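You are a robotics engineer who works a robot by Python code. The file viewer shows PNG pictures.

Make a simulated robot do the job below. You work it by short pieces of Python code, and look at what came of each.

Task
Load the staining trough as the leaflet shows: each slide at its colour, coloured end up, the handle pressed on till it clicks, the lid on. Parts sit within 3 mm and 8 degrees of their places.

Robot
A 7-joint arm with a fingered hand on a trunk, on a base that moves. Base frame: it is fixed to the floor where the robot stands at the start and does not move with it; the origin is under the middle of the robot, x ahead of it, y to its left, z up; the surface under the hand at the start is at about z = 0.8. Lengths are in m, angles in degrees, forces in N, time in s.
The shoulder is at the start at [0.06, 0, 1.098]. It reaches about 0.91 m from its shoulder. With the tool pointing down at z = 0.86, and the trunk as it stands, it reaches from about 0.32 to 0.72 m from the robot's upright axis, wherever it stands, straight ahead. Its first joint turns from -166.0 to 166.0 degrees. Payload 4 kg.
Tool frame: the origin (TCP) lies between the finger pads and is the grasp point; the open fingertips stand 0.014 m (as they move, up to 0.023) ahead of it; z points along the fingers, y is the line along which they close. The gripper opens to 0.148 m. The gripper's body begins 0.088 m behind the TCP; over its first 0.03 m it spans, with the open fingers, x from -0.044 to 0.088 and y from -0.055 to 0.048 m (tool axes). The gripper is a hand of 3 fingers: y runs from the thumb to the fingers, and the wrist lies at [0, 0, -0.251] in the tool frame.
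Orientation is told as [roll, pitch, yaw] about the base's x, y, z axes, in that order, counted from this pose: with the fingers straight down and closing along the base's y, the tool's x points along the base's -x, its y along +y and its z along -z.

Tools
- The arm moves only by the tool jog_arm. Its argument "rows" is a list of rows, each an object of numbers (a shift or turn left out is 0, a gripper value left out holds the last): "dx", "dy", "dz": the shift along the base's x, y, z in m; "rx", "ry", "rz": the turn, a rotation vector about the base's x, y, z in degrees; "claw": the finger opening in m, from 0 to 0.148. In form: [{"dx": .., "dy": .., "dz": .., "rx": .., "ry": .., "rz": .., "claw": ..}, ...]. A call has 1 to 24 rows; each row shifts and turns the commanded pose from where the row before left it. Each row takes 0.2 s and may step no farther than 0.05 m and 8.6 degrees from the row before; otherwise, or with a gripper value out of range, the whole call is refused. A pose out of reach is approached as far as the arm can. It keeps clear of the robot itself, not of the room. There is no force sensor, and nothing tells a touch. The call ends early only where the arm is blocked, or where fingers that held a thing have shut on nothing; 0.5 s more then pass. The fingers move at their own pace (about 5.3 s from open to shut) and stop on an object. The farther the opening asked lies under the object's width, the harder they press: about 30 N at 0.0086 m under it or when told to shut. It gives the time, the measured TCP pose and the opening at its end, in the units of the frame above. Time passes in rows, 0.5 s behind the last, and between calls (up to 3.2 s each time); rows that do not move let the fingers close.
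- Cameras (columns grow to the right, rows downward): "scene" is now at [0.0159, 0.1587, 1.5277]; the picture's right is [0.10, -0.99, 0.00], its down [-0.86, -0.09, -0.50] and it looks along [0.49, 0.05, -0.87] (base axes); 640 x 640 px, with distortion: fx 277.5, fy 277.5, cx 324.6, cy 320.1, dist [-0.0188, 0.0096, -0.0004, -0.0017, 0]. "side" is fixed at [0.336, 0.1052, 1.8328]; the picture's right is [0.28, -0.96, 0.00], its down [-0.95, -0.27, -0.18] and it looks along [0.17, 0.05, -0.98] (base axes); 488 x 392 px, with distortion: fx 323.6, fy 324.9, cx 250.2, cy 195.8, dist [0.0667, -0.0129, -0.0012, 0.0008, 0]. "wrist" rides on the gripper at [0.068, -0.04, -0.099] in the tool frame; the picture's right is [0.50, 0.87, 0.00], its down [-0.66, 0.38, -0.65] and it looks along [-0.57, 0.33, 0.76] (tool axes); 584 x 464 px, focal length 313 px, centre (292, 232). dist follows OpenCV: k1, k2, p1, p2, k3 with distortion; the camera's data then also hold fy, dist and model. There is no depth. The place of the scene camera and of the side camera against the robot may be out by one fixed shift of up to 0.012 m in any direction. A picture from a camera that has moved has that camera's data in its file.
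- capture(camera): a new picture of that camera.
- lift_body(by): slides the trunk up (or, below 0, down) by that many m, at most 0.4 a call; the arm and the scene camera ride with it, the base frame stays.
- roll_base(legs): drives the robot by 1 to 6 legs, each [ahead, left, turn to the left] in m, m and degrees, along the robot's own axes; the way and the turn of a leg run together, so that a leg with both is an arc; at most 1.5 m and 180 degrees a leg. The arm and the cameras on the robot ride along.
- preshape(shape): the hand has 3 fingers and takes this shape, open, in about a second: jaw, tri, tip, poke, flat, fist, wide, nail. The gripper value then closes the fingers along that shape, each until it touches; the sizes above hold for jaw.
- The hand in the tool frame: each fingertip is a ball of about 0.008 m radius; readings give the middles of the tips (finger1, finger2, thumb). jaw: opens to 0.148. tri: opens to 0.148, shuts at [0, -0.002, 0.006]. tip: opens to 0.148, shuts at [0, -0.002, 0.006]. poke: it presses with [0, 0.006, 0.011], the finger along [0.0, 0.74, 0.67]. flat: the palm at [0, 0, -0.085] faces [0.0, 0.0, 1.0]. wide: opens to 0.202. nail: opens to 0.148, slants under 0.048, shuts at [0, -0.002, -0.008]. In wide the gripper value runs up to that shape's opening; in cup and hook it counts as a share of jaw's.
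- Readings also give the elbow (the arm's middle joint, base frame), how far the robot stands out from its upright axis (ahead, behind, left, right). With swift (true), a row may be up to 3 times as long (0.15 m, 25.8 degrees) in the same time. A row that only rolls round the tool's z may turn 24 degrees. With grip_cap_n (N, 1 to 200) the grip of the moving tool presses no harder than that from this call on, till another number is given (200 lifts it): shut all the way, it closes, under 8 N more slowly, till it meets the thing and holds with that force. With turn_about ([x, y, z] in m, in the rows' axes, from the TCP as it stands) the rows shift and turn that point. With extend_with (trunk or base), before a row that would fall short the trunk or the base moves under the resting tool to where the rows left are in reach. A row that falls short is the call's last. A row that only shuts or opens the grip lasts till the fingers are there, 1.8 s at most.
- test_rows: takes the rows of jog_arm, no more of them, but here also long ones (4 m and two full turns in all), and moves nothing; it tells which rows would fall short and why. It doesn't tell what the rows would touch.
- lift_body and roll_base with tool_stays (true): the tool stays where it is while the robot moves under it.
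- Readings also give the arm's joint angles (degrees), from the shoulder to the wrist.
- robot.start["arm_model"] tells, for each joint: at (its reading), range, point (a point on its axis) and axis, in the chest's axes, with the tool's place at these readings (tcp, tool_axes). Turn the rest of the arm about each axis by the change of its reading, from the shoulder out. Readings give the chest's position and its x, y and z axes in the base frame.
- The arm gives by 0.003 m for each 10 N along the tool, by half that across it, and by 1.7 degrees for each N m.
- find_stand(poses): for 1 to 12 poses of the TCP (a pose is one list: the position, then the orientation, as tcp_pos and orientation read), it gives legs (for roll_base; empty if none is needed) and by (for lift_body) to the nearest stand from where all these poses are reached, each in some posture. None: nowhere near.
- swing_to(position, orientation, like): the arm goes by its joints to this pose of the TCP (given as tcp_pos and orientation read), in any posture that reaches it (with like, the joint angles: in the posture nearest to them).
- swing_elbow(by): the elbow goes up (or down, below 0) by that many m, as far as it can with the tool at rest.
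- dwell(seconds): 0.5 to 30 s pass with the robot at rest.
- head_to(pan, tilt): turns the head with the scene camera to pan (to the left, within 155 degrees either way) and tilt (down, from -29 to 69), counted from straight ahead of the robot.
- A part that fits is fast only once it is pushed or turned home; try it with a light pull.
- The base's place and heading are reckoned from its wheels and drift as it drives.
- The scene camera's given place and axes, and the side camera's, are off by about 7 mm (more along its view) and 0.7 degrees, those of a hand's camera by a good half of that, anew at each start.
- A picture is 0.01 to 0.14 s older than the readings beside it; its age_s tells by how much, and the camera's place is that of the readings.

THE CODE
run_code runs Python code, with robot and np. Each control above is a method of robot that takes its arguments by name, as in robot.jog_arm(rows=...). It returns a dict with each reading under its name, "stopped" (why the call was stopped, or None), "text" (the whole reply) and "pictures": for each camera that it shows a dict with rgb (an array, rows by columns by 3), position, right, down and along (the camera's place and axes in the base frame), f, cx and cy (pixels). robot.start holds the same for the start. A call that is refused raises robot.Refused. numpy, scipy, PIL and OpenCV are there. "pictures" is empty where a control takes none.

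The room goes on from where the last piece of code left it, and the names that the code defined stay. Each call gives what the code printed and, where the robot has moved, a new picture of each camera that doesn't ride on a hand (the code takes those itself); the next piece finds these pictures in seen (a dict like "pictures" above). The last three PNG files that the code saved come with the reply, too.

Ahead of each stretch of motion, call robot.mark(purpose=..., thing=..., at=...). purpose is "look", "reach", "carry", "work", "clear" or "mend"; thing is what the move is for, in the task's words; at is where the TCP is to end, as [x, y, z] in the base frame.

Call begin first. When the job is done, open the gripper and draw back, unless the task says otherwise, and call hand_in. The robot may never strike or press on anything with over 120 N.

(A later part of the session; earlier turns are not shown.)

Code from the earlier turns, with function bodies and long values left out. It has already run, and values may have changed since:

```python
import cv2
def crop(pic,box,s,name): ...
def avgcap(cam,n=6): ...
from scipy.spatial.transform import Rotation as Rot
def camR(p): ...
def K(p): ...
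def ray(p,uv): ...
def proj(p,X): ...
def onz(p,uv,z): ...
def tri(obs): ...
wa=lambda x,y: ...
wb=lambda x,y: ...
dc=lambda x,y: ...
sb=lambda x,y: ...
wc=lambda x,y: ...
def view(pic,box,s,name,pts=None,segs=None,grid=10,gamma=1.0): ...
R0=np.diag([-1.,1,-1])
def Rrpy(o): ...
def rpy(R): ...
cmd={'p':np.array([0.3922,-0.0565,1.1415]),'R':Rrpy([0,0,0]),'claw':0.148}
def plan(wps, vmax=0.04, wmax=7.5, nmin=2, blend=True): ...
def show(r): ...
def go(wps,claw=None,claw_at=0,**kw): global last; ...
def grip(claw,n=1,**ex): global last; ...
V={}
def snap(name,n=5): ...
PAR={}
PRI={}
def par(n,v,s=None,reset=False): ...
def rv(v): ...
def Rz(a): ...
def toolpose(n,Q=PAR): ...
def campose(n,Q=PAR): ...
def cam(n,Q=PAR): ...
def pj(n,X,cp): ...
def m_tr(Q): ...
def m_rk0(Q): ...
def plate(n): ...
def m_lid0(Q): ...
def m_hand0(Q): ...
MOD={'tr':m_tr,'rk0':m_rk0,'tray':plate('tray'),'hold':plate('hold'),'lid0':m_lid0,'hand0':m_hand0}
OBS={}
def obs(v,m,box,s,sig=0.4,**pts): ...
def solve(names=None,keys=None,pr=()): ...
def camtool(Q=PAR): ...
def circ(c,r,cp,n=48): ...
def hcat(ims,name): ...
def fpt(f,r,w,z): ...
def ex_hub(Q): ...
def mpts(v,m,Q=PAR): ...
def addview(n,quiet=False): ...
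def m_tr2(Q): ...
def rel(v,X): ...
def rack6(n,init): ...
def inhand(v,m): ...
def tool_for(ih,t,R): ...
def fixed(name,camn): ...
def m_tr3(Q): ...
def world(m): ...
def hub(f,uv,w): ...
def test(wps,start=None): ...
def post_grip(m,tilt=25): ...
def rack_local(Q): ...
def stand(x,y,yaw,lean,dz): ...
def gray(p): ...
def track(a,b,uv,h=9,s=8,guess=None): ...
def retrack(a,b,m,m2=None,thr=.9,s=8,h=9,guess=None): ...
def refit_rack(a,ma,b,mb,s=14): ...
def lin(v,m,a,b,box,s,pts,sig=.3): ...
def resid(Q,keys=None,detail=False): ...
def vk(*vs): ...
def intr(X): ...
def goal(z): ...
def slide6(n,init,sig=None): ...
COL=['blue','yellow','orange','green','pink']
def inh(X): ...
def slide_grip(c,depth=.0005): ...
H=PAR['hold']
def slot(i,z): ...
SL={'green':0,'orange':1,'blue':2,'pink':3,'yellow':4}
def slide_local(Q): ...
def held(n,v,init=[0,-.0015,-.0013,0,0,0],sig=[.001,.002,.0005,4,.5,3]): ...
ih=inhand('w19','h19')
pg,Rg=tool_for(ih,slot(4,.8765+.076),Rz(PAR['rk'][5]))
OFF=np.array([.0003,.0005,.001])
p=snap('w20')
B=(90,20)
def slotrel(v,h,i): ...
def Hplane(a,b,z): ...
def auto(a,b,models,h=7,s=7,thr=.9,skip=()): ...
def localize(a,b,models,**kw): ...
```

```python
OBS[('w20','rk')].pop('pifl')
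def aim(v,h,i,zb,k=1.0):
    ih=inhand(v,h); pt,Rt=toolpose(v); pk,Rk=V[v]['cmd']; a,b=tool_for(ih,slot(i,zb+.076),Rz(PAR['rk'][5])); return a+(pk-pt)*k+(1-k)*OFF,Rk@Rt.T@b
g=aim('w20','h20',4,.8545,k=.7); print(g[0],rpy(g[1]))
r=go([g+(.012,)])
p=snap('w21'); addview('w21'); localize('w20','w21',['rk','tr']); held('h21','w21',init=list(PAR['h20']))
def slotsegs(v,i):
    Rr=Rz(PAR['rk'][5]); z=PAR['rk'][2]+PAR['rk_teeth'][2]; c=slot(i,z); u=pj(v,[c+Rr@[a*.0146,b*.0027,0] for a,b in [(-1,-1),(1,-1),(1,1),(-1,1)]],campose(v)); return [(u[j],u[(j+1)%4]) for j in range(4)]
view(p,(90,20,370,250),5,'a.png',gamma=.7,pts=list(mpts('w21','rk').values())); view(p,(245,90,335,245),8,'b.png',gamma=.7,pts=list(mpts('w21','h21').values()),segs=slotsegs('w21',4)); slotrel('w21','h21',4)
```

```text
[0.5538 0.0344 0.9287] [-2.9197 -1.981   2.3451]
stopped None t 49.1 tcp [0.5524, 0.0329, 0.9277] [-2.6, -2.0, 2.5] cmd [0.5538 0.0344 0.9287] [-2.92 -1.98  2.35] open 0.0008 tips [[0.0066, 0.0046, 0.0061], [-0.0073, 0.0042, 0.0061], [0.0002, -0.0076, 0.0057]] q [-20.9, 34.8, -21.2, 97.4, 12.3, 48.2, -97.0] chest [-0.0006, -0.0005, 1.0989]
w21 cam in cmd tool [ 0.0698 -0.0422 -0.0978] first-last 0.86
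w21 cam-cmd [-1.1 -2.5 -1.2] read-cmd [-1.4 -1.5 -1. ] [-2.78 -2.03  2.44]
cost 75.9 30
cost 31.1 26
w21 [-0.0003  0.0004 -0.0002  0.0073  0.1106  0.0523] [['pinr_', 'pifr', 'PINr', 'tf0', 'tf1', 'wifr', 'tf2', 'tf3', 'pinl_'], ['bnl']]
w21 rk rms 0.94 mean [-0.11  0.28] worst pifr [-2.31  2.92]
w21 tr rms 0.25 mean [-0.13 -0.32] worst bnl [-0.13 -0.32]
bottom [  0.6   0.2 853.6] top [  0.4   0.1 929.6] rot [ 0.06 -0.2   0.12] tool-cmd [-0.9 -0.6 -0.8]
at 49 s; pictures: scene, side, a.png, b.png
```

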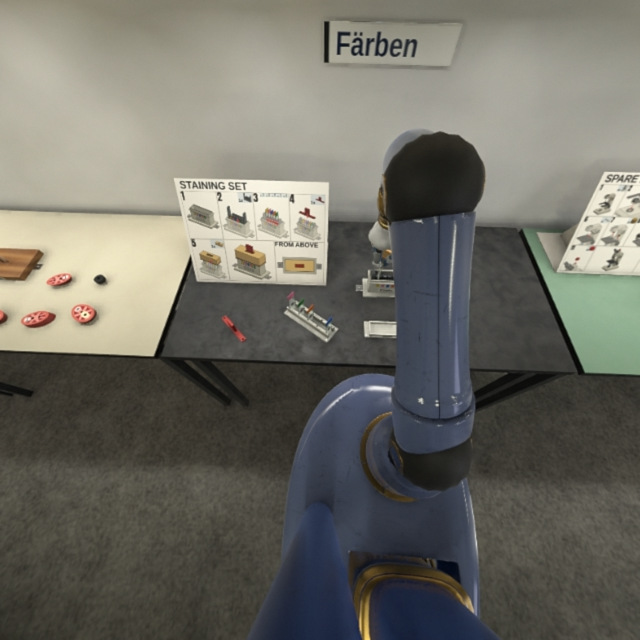

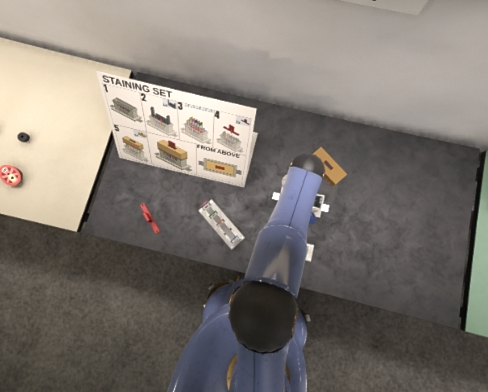

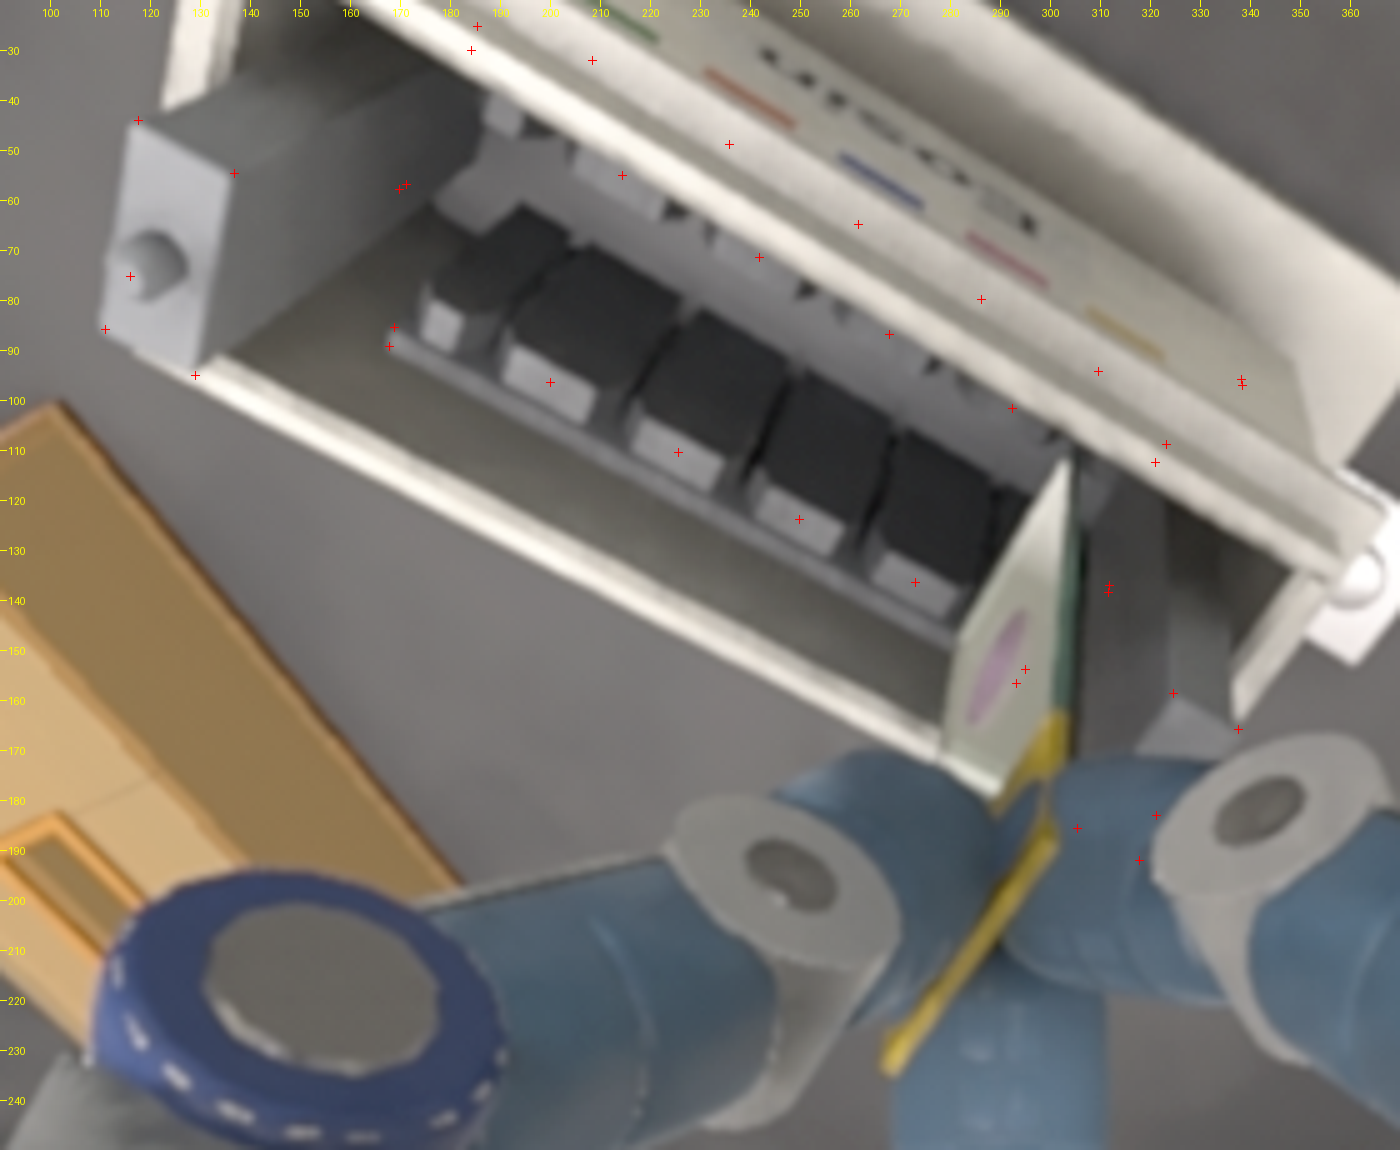

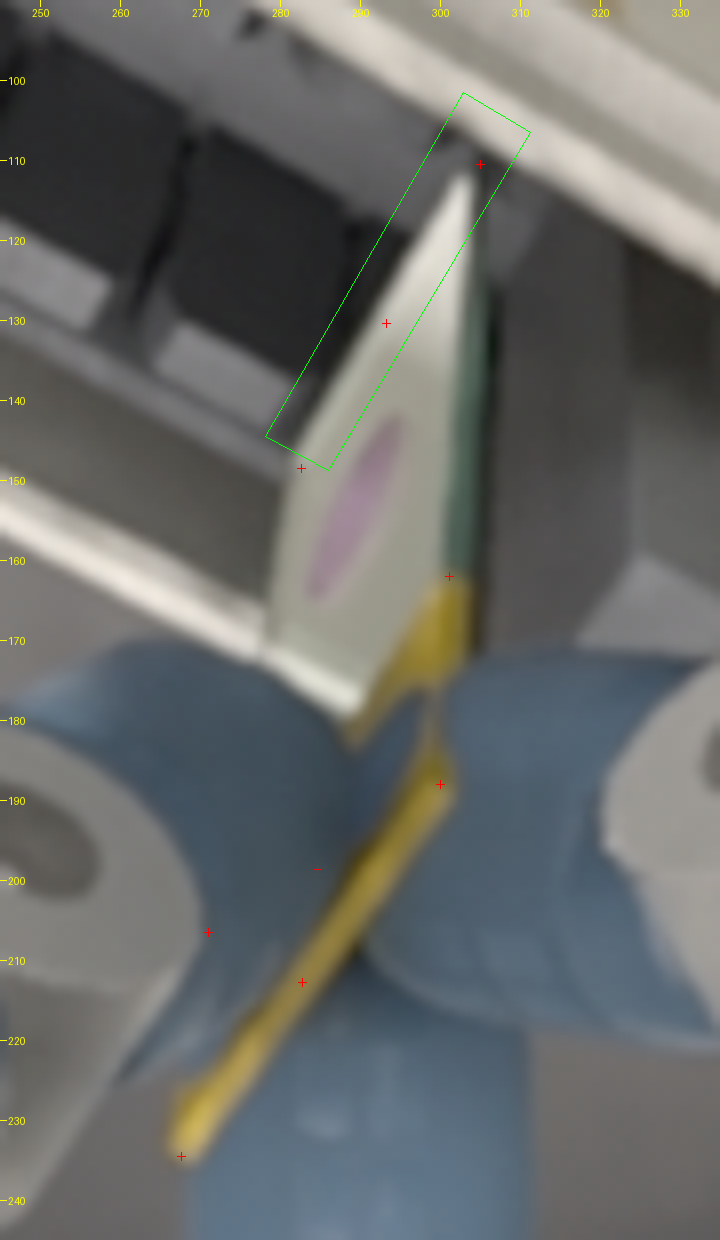

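```python
def slip(a,b,h):
    u=mpts(a,h); out=[]
    for k in ['tn','tf','cn']:
        q,c=track(a,b,u[k],h=5,s=8); out.append(q-u[k])
    out=np.array(out); print('slip px',out.round(1).tolist()); return np.abs(out[:2]).max()
r=go([(cmd['p']+[-.0004,0,-.010],None,.005)])
p=snap('w22'); addview('w22')
if slip('w21','w22','h21')<3:
    r=go([(cmd['p']+[0,0,-.0310],None,.010)])
    p=snap('w22'); addview('w22'); slip('w21','w22','h21')
view(p,(90,20,370,250),5,'a.png',gamma=.7,pts=list(mpts('w21','h21').values()))
```

```text
stopped None t 50.2 tcp [0.5538, 0.0342, 0.9183] [-2.6, -2.0, 2.5] cmd [0.5534 0.0344 0.9187] [-2.92 -1.98  2.35] open 0.0008 tips [[0.0066, 0.0046, 0.0061], [-0.0073, 0.0042, 0.0061], [0.0002, -0.0076, 0.0057]] q [-20.7, 35.9, -20.7, 97.3, 12.6, 47.2, -97.0] chest [-0.0006, -0.0005, 1.0988]
w22 cam in cmd tool [ 0.0687 -0.0403 -0.0975] first-last 2.56
w22 cam-cmd [-0.  -0.4 -1.5] read-cmd [ 0.4 -0.2 -0.4] [-2.74 -2.02  2.42]
slip px [[0.0, 0.2], [0.0, 0.0], [0.0, -0.4]]
stopped None t 51.6 tcp [0.5525, 0.0317, 0.8884] [-2.6, -2.1, 2.4] cmd [0.5534 0.0344 0.8877] [-2.92 -1.98  2.35] open 0.0014 tips [[0.007, 0.0038, 0.0049], [-0.0053, 0.0034, 0.0053], [0.0002, -0.0076, 0.0057]] q [-19.3, 38.8, -19.3, 98.2, 13.6, 43.3, -97.9] chest [-0.0009, -0.0006, 1.0989]
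w22 cam in cmd tool [ 0.0683 -0.0439 -0.0992] first-last 1.61
w22 cam-cmd [ 0.3 -3.6  0.5] read-cmd [-0.9 -2.7  0.7] [-2.7  -2.06  2.39]
slip px [[0.0, 1.8], [0.0, 0.4], [2.0, -1.4]]
at 52 s; pictures: scene, side, a.png
```

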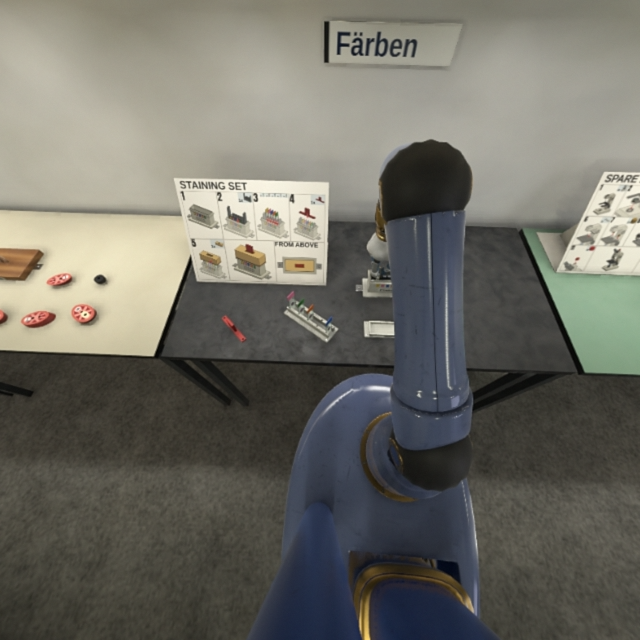

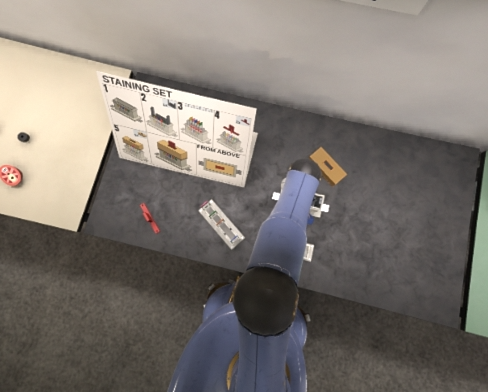

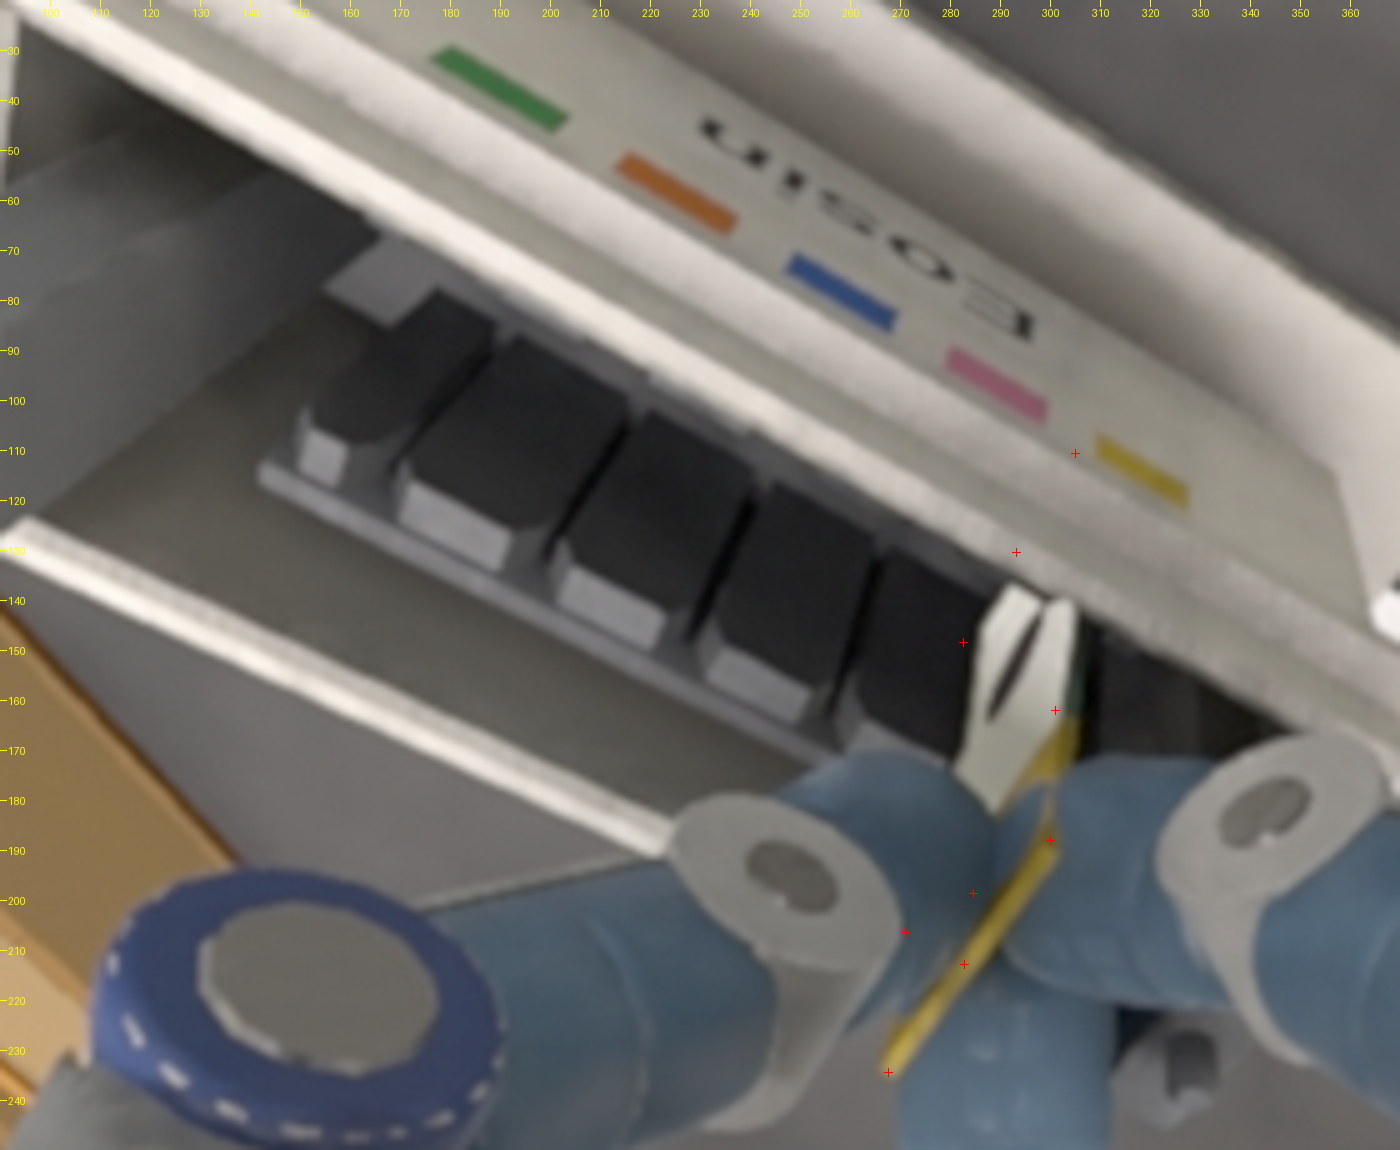

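```python
robot.mark(purpose='clear',thing='yellow slide',at=list(map(float,cmd['p']+[0,0,.03])))
r=grip(.012)
p=snap('w23'); addview('w23'); view(p,(190,80,370,260),5,'a.png',gamma=.7,pts=list(mpts('w21','h21').values()))
def to_slide(c):
    t=PAR[c]; Rg=Rrpy([0,0,H[2]]); j=COL.index(c); q=inh(t[:3]); y=.5*q[1]+.5*(j-2)*.0338
    pg=np.array([H[0],H[1],.8815])+Rz(H[2])@[q[0],y+.002,0]+[.0007,.001,.0003]
    robot.mark(purpose='reach',thing=c+' slide',at=list(map(float,pg)))
    p0=cmd['p'].copy(); a=p0+(pg-p0)*.15; a[2]=.932; a[0]-=.01; b=p0+(pg-p0)*.85; b[2]=.928; b[0]-=.01
    go([(p0+[0,0,.022],None,.015),(a,[0,0,-3]),(b,[0,0,-28]),(pg+[0,0,.024],Rg)],claw=.018,claw_at=3)
to_slide('pink')
p=snap('w24'); addview('w24'); view(p,(60,0,400,260),4,'b.png',gamma=.8,pts=[u for c in COL for k,u in mpts('w24',c).items() if k in('tn','tf')]+list(mpts('w24','hold').values()))
view(p,(250,120,330,220),8,'c.png',gamma=.8)
```

```text
stopped None t 53.1 tcp [0.5534, 0.0317, 0.8866] [-2.6, -2.2, 2.4] cmd [0.5534 0.0344 0.8877] [-2.92 -1.98  2.35] open 0.0116 tips [[0.0126, 0.0077, 0.0049], [-0.0109, 0.0074, 0.0061], [-0.0008, -0.0136, 0.0059]] q [-19.4, 38.9, -19.3, 98.3, 13.5, 43.1, -97.8] chest [-0.0006, -0.0006, 1.0988]
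w23 cam in cmd tool [ 0.0687 -0.0432 -0.0988] first-last 1.25
w23 cam-cmd [-0.2 -3.3 -0.1] read-cmd [-0.  -2.7 -1.1] [-2.74 -2.06  2.38]
stopped None t 55.6 tcp [0.4497, 0.2848, 0.9049] [0.0, 0.0, -32.1] cmd [0.4493 0.2848 0.9058] [  0.     0.   -32.14] open 0.0173 tips [[0.0152, 0.0087, 0.0045], [-0.0133, 0.0075, 0.0058], [0.0002, -0.0164, 0.0061]] q [-54.3, 37.5, -24.5, 98.5, 19.7, 48.3, -37.0] chest [-0.0008, 0.0005, 1.0985]
w24 cam in cmd tool [ 0.0671 -0.041  -0.0981] first-last 0.85
w24 cam-cmd [ 0.1 -1.8 -1.3] read-cmd [ 0.4 -0.  -0.9] [ -0.01   0.03 -32.1 ]
at 56 s; pictures: scene, side, a.png, b.png, c.png
```

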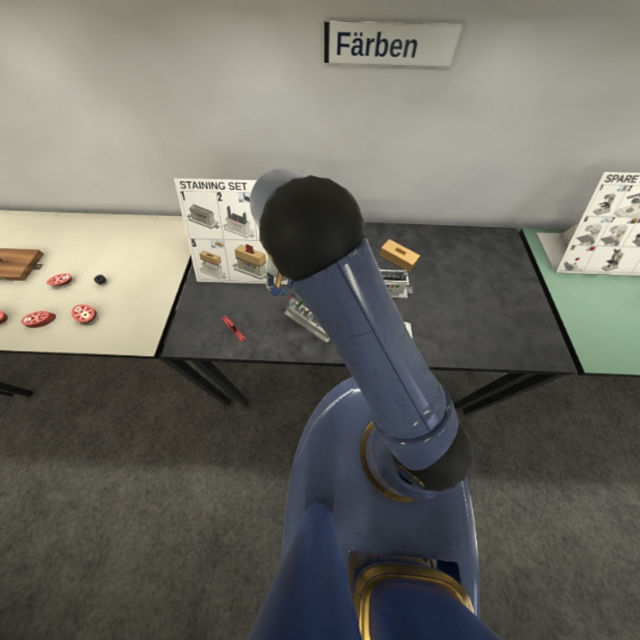

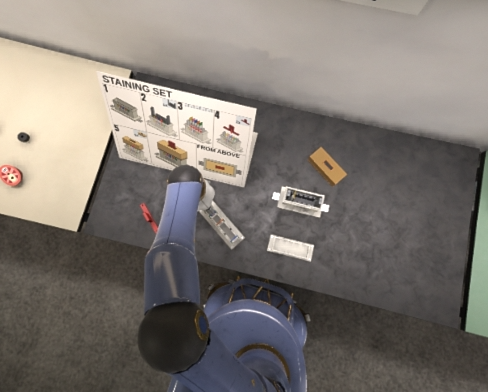

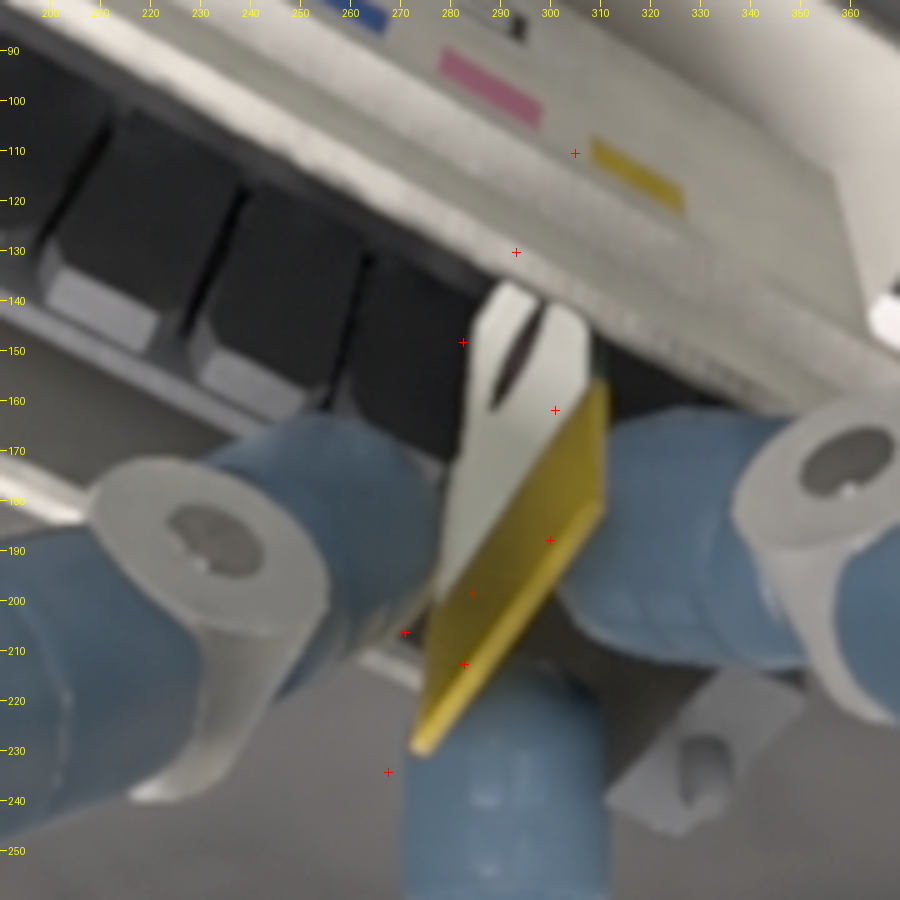

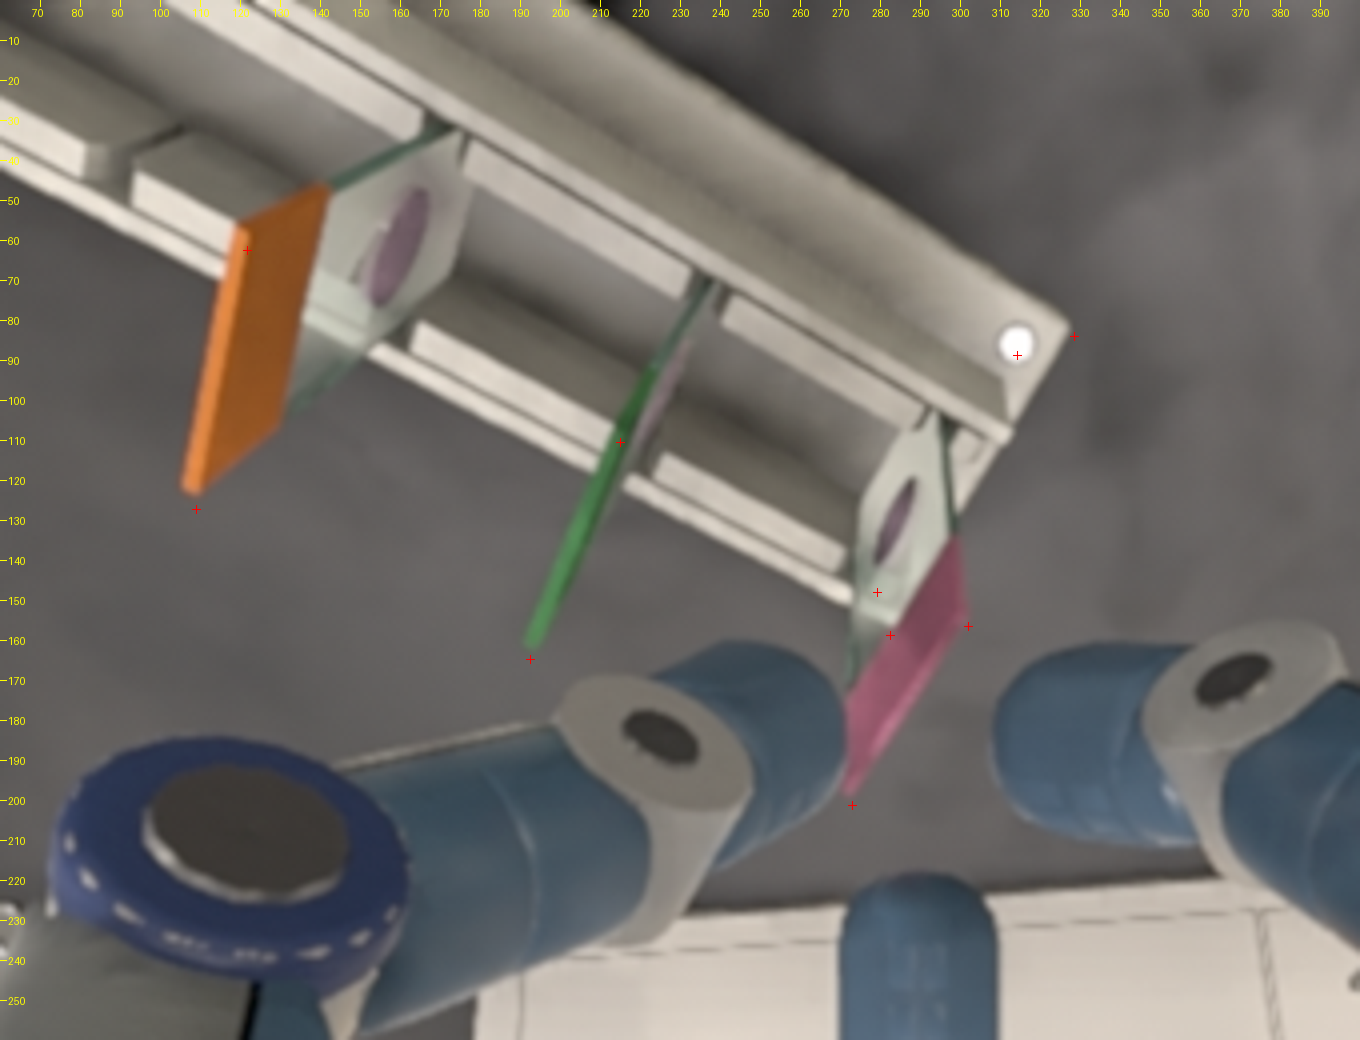

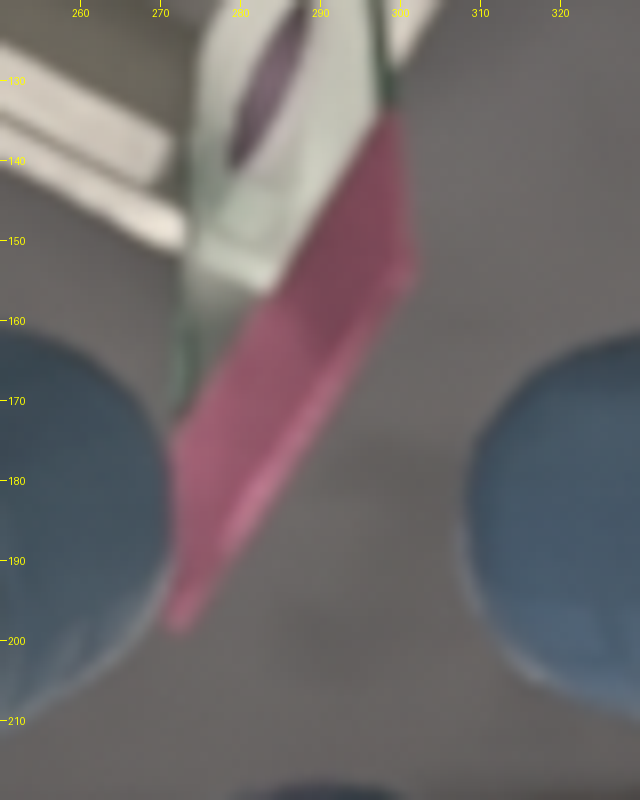

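```python
PRI['w23']=(np.zeros(6),np.array([.001]*3+[.1]*3)); PRI['w24']=PRI['w23']
obs('w23','rk',(190,80),5,.4,tf1=(101,309),pifl=(606,800),pofl=(678,838),ponl=(809,702),PINl=(706,801,.6))
slide6('y23',list(slot(4,.886))+[0,0,3],[.001,.002,.004,2,.2,1]); obs('w23','y23',(190,80),5,.4,tn=(598,505),tf=(419,752),cn=(601,380))
solve(names=['w23','y23'],keys=vk('w23'),pr='all'); print(intr(PAR['y23'][:3])-intr(slot(4,0)),rel('w23',PAR['y23'][:3]))
obs('w24','pink',(250,120),8,.35,tn=(408,268),tf=(174,633),cn=(388,110)); B=(60,0)
obs('w24','green',B,4,.4,tn=(622,425,.7),tf=(531,646)); obs('w24','orange',B,4,.4,tn=(240,226),tf=(189,492),cn=(325,184),cf=(277,428,.8))
obs('w24','hold',B,4,.4,snl=(1016,344),nl=(1075,324))
solve(names=['w24','w17','hold','sl_d']+COL,keys=vk('w24','w17')+[k for k in OBS if k[1] in COL+['hold']],pr='all'); print(rel('w24',PAR['pink'][:3]),toolpose('w24')[0]-cmd['p'])
H=PAR['hold']
for c in COL: print(c,inh(PAR[c][:3]))
```

```text
w23 [ 0.0028 -0.0005 -0.0025  0.0489  0.0458 -0.0037] +- [0.0002 0.0002 0.0004 0.1011 0.0996 0.0954]
y23 [ 0.5508  0.0299  0.8885  1.2436 -0.1001  2.4525] +- [0.0005 0.0003 0.0008 0.6702 0.2013 0.47  ]
cost 19.2 28
[-0.0016 -0.0008  0.8885] [ 0.0054 -0.0024 -0.0037]
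w24 [ 0.0015  0.      0.0003  0.0132 -0.0047  0.0032] +- [0.0003 0.0002 0.0005 0.0949 0.0938 0.0919]
w17 [-0.0006 -0.0007  0.0003 -0.1521  0.0169  0.0916] +- [0.0002 0.0002 0.0003 0.0802 0.079  0.0566]
hold [  0.4111   0.2235 -32.1228] +- [0.0001 0.0001 0.0806]
sl_d [0.0133 0.0187 0.076 ] +- [0.0001 0.0003 0.001 ]
blue [  0.3757   0.1679   0.8818   0.0626   0.7967 -32.1128] +- [0.0002 0.0002 0.0003 1.0909 0.6405 0.4299]
yellow [  0.3918   0.1931   0.8827   1.6748  -0.1753 -31.6184] +- [0.0002 0.0002 0.0004 0.6334 0.4714 0.431 ]
orange [  0.4099   0.222    0.8829   2.9684  -0.0918 -31.8172] +- [0.0002 0.0002 0.0003 0.5408 0.4382 0.3617]
green [  0.4276   0.251    0.8829   2.8832  -0.1655 -32.2781] +- [0.0002 0.0002 0.0003 1.5029 0.5656 0.5181]
pink [  0.4483   0.2829   0.8829  -1.2902  -0.1759 -31.8577] +- [0.0002 0.0002 0.0004 0.6678 0.4714 0.443 ]
cost 55.7 225
[ 0.0014 -0.0027  0.0226] [ 0.0016 -0.0004 -0.0003]
blue [-0.0004 -0.066   0.8818]
yellow [-0.0001 -0.0361  0.8827]
orange [-0.0002 -0.002   0.8829]
green [-0.0006  0.0321  0.8829]
pink [-0.0001  0.07    0.8829]
at 56 s; pictures: none, as the robot has not moved
```

```python
OBS.pop(('w23','y23')); OBS.pop(('w23','rk'))
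def pick(c,d):
    Rg=Rrpy([0,0,H[2]]); pg=cmd['p']+Rg@d
    robot.mark(purpose='reach',thing=c+' slide',at=list(map(float,pg)))
    go([(pg+[0,0,.012],Rg,.014),(pg,Rg,.012)]); grip(0.0,grip_cap_n=6)
def colmask(p,c,box=(255,155,315,245)):
    hsv=cv2.cvtColor(p['rgb'],cv2.COLOR_RGB2HSV).astype(int)[box[1]:box[3],box[0]:box[2]]; h0={'pink':170,'orange':11,'green':62,'blue':113,'yellow':24}[c]
    return (np.abs((hsv[...,0]-h0+90)%180-90)<(6 if c=='blue' else 12))&(hsv[...,1]>70)
def carry(c):
    ihn=(np.array([0,-.0026,-.0013]),R0@Rz(.5)@rv([1.8,.7,0])); pg,Rg=tool_for(ihn,slot(SL[c],.8765+.076),Rz(PAR['rk'][5])); pg=pg+[.0008,.0008,.0003]
    robot.mark(purpose='carry',thing=c+' slide',at=list(map(float,slot(SL[c],.888))))
    p0=cmd['p'].copy(); m=(p0+pg)/2; m[2]=.985; m[0]-=.015; a=p0+(pg-p0)*.04; a[2]=.975
    go([(p0+[0,0,.028],None,.014),(p0+[0,0,.07],None,.03),(a,None),(m,[-1,-.3,-15]),(pg+[-.014,.002,.025],Rg),(pg,Rg,.022)],vmax=.04)
pick('pink',[.0009,-.001,.0239]); p=snap('w25'); addview('w25'); n=colmask(p,'pink').sum(); print(n); view(p,(245,90,335,245),6,'c.png',gamma=.7)
if n>150:
    carry('pink'); p=snap('w26'); addview('w26'); localize('w20','w26',['rk','tr'],skip=['pifr'])
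    view(p,(110,20,390,250),5,'a.png',gamma=.7,pts=list(mpts('w26','rk').values())); view(p,(245,90,345,245),9,'b.png',gamma=.7)
```

```text
stopped None t 56.5 tcp [0.4478, 0.2844, 0.8807] [-0.1, 0.1, -32.0] cmd [0.448  0.2844 0.8819] [  0.     0.   -32.12] open 0.0173 tips [[0.0152, 0.0087, 0.0045], [-0.0133, 0.0075, 0.0058], [0.0002, -0.0164, 0.0061]] q [-53.3, 39.6, -23.1, 99.6, 20.8, 45.0, -37.9] chest [-0.0008, 0.0006, 1.0985]
stopped None t 58.2 tcp [0.4477, 0.2844, 0.8809] [0.0, 0.0, -32.0] cmd [0.448  0.2844 0.8819] [  0.     0.   -32.12] open 0.0017 tips [[0.0067, 0.0042, 0.0056], [-0.007, 0.0044, 0.0047], [0.0002, -0.0093, 0.0068]] q [-53.3, 39.6, -23.1, 99.6, 20.8, 45.0, -37.9] chest [-0.0008, 0.0006, 1.0985]
w25 cam in cmd tool [ 0.0667 -0.0407 -0.0991] first-last 11.77
w25 cam-cmd [ 0.8 -1.8 -0.2] read-cmd [-0.3 -0.  -1. ] [  0.02   0.01 -32.07]
504
stopped None t 61.5 tcp [0.5528, 0.0175, 0.9508] [-1.8, -0.5, 2.6] cmd [0.5538 0.0192 0.9514] [-1.79 -0.72  2.57] open 0.0019 tips [[0.0067, 0.0042, 0.0056], [-0.0059, 0.004, 0.0046], [0.0002, -0.0093, 0.0068]] q [-20.8, 33.9, -24.6, 94.8, 14.5, 54.1, -101.0] chest [0.0002, 0.0006, 1.0978]
w26 cam in cmd tool [ 0.069  -0.0429 -0.099 ] first-last 4.31
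w26 cam-cmd [-1.  -3.3 -0.6] read-cmd [-1.  -1.7 -0.6] [-1.78 -0.55  2.6 ]
cost 41.2 22
cost 17.5 20
w26 [-0.0006 -0.001   0.0004 -0.0143  0.0969  0.3329] [['pinr_', 'tf0', 'tf1', 'wifr', 'tf2', 'pinl_'], ['bnl']]
w26 rk rms 0.51 mean [-0.09  0.06] worst pinr_ [-0.37  1.14]
w26 tr rms 0.92 mean [1.29 0.12] worst bnl [1.29 0.12]
at 61 s; pictures: scene, side, c.png, a.png, b.png
```

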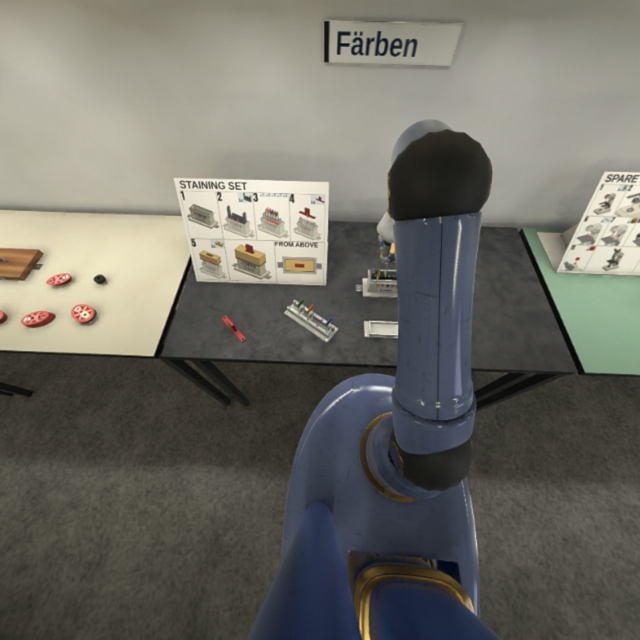

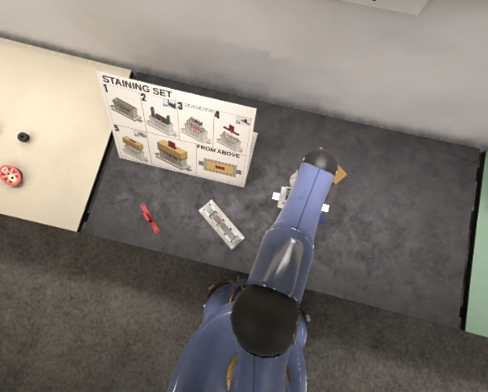

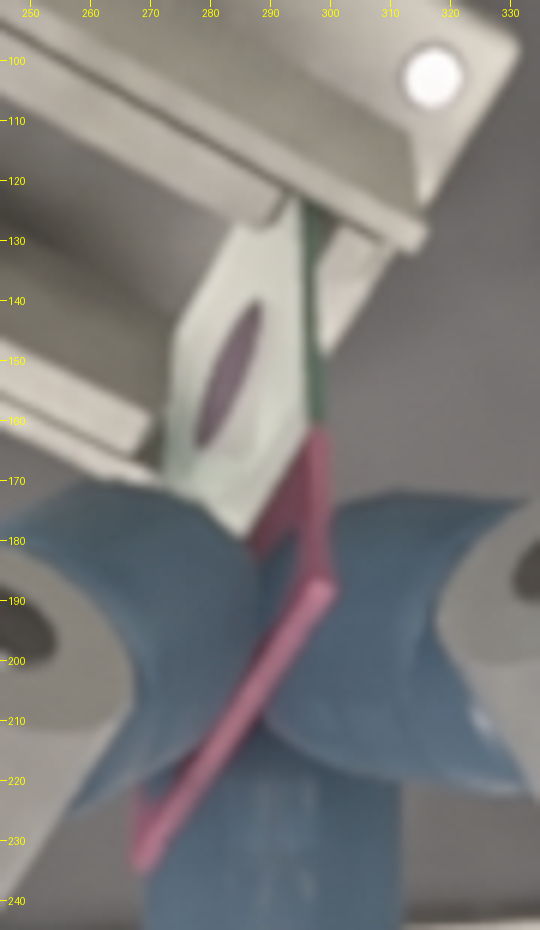

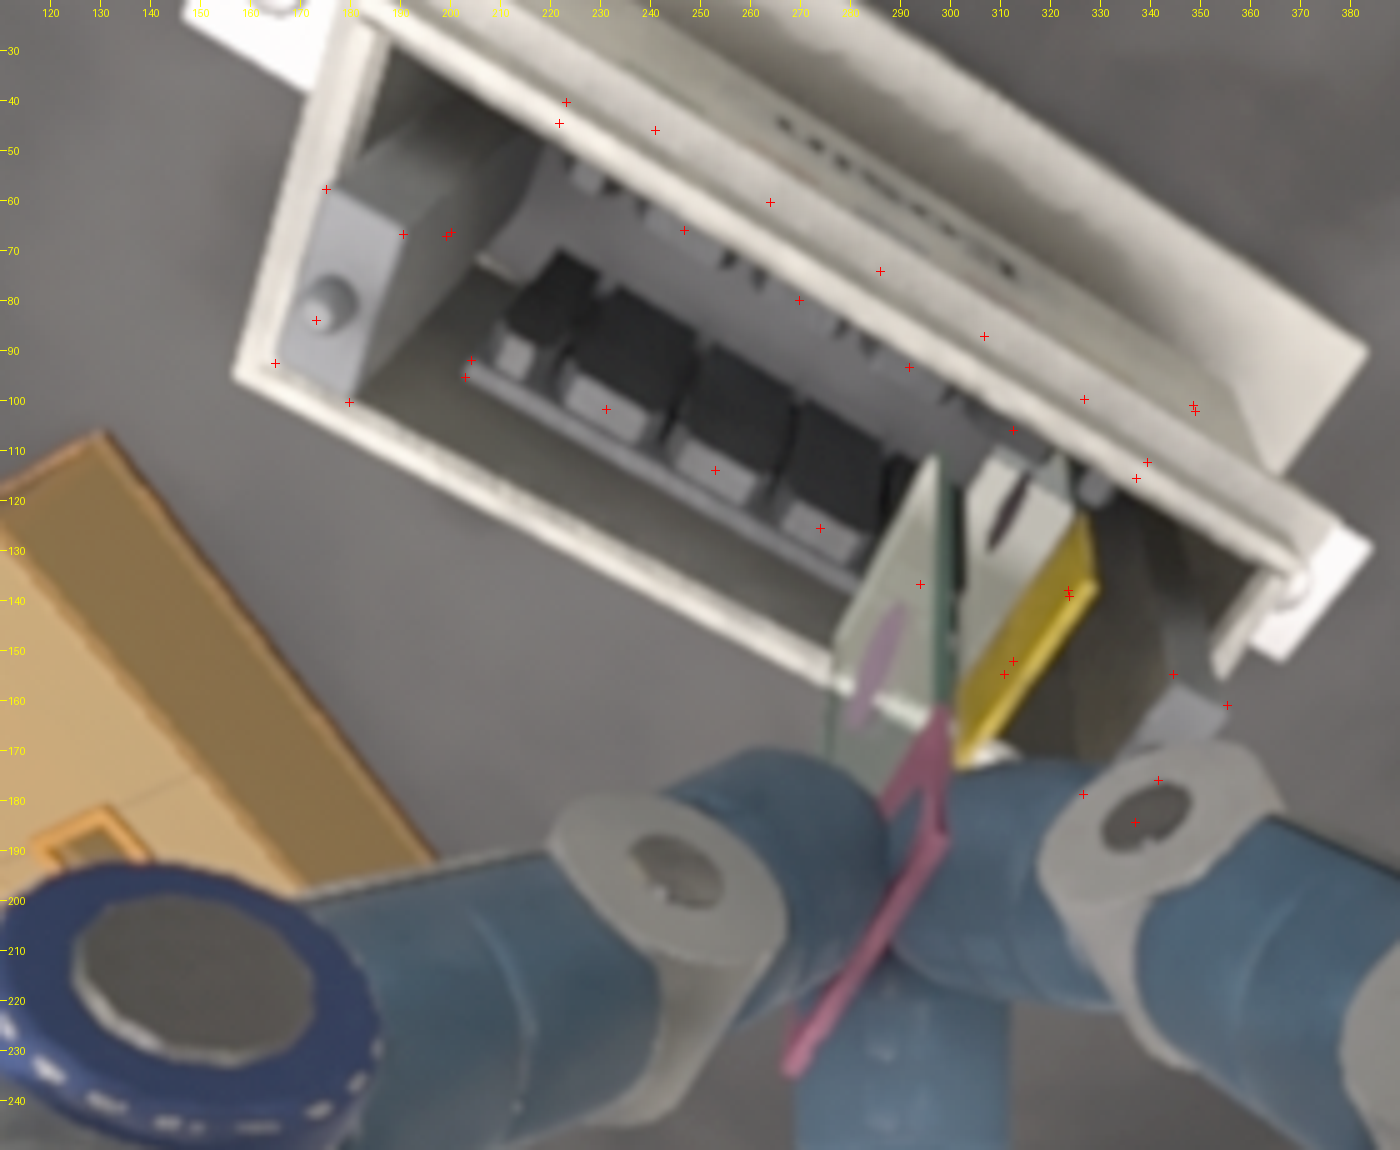

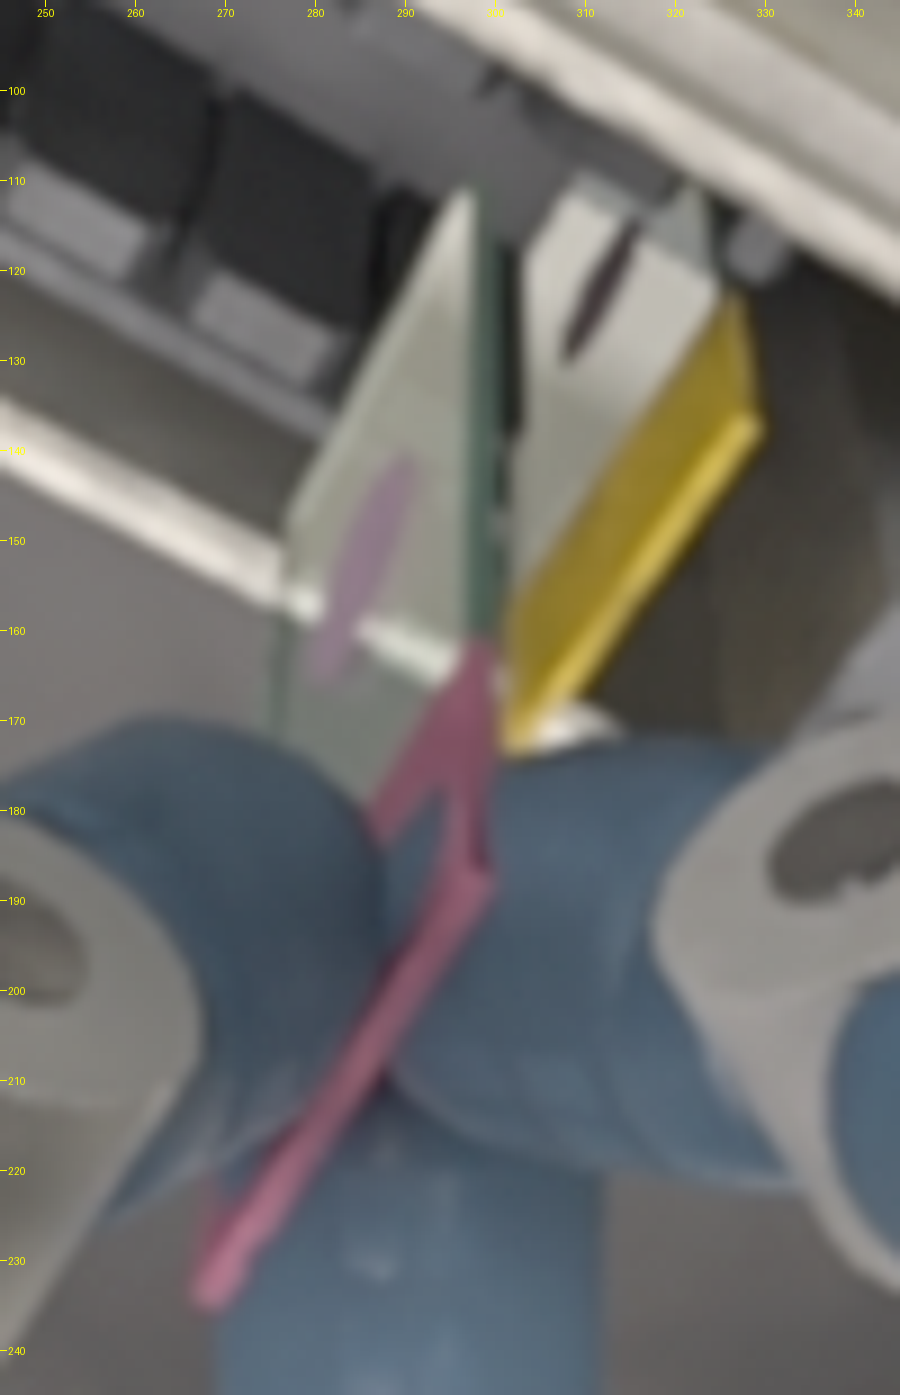

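```python
B=(110,20); OBS[('w26','rk')]={}; OBS[('w26','tr')]={}
obs('w26','rk',B,5,.35,ponr=(328,184),pinr_=(407,228),pifr=(352,397,.6),PINr=(317,319),tf0=(607,408),tf1=(716,470),tf2=(820,531),pinl_=(1176,683),ponl=(1231,716))
obs('w26','tr',B,5,.4,bnl=(1371,350),ofr=(230,377),inr=(391,37),lnl=(1345,519,.7))
lin('w26','tr','ofr','ofl',B,5,[(400,467),(800,675)],.5)
held('h26','w26'); obs('w26','h26',(245,90),9,.35,bn=(482,184,.5),bf=(287,520,.7),cn=(476,638),tn=(475,877),tf=(208,1305))
def fit_ins(v,h,i):
    PRI['rk']=(PAR['rk'].copy()*[1,1,0,0,0,1]+[0,0,.8888,0,0,0],np.array([.0008,.0008,.0003,.05,.05,.7])); PRI[v]=(np.zeros(6),np.array([.001]*3+[.1]*3))
    solve(names=[v,h,'rk'],keys=vk(v),pr='all'); resid(PAR,vk(v),True); slotrel(v,h,i); print('rack in trough',intr(PAR['rk'][:3]))
fit_ins('w26','h26',3)
slide6('y26',list(slot(4,.886))+[0,0,PAR['rk'][5]],[.0015,.002,.004,2,.3,.7]); obs('w26','y26',(245,90),9,.4,tn=(750,422),tf=(512,755,.7),cn=(729,291))
solve(names=['y26'],keys=[('w26','y26')],pr='all'); print(intr(PAR['y26'][:3])-intr(slot(4,0)))
```

```text
w26 [-0.001   0.     -0.0008  0.0206  0.0461  0.1752] +- [0.0002 0.0002 0.0003 0.0893 0.0892 0.1043]
h26 [-0.0001 -0.003  -0.0011  0.8486  0.6833  2.5311] +- [0.0003 0.0002 0.0004 0.2219 0.2275 0.4175]
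rk [ 0.5531  0.002   0.8887 -0.0084  0.0032  2.168 ] +- [0.0002 0.0002 0.0003 0.0494 0.0488 0.1454]
cost 34.1 56
w26 rk rms 0.29 mean [-0.06  0.04] worst pifr [-0.72  0.5 ]
w26 tr rms 1.28 mean [0.44 0.21] worst ofr [3.19 1.26]
w26 h26 rms 0.53 mean [0.11 0.13] worst bf [0.79 1.11]
w26 tr ofr ofl 0.38 0.15
bottom [ -0.4  -3.3 875.5] top [ -0.1  -2.1 951.5] rot [-0.94  0.24  3.13] tool-cmd [-1.5 -1.2 -1.1]
rack in trough [0.0004 0.0014 0.8887]
y26 [ 0.5518  0.0319  0.888  -0.4149  0.0829  2.04  ] +- [0.0006 0.0006 0.0019 0.8956 0.2902 0.5816]
cost 0.6 12
[-0.0001 -0.0002  0.888 ]
at 61 s; pictures: none, as the robot has not moved
```

```python
OBS[('w26','tr')].pop('ofr')
g=aim('w26','h26',3,.8545,k=.75); print(g[0],rpy(g[1]))
r=go([g+(.012,)])
p=snap('w27'); addview('w27'); localize('w26','w27',['rk','tr'],skip=['pifr']); held('h27','w27',init=list(PAR['h26']))
view(p,(110,20,390,250),5,'a.png',gamma=.7,pts=list(mpts('w27','rk').values())); view(p,(245,90,335,245),8,'b.png',gamma=.7,pts=list(mpts('w27','h27').values()),segs=slotsegs('w27',3)); slotrel('w27','h27',3)
```

```text
[0.5537 0.0211 0.9304] [-0.8401 -0.9365 -0.5633]
stopped None t 62.5 tcp [0.5536, 0.0204, 0.9293] [-1.0, -1.0, -0.6] cmd [0.5537 0.0211 0.9304] [-0.84 -0.94 -0.56] open 0.0019 tips [[0.0067, 0.0042, 0.0056], [-0.0059, 0.004, 0.0046], [0.0002, -0.0093, 0.0068]] q [-20.3, 35.9, -23.9, 95.6, 16.4, 51.2, -99.1] chest [0.0002, 0.0006, 1.0978]
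w27 cam in cmd tool [ 0.0688 -0.0393 -0.0984] first-last 6.85
w27 cam-cmd [-0.6 -0.1 -1.1] read-cmd [-0.1 -0.7 -1.1] [-0.94 -0.93 -0.57]
cost 14.9 24
cost 16.9 24
w27 [ 0.0007  0.0008  0.0002 -0.0058  0.0624  0.0276] [['pinr_', 'PINr', 'tf0', 'tf1', 'tf2', 'pinl_'], ['bnl', 'inr', 'lnl']]
w27 rk rms 0.41 mean [ 0.24 -0.01] worst PINr [-0.3  -0.73]
w27 tr rms 1.11 mean [-0.96  0.16] worst lnl [-1.91  1.41]
bottom [  2.    1.4 855.2] top [  1.8   1.6 931.2] rot [-0.14 -0.14 -0.19] tool-cmd [ 0.5  0.6 -0.3]
at 62 s; pictures: scene, side, a.png, b.png
```

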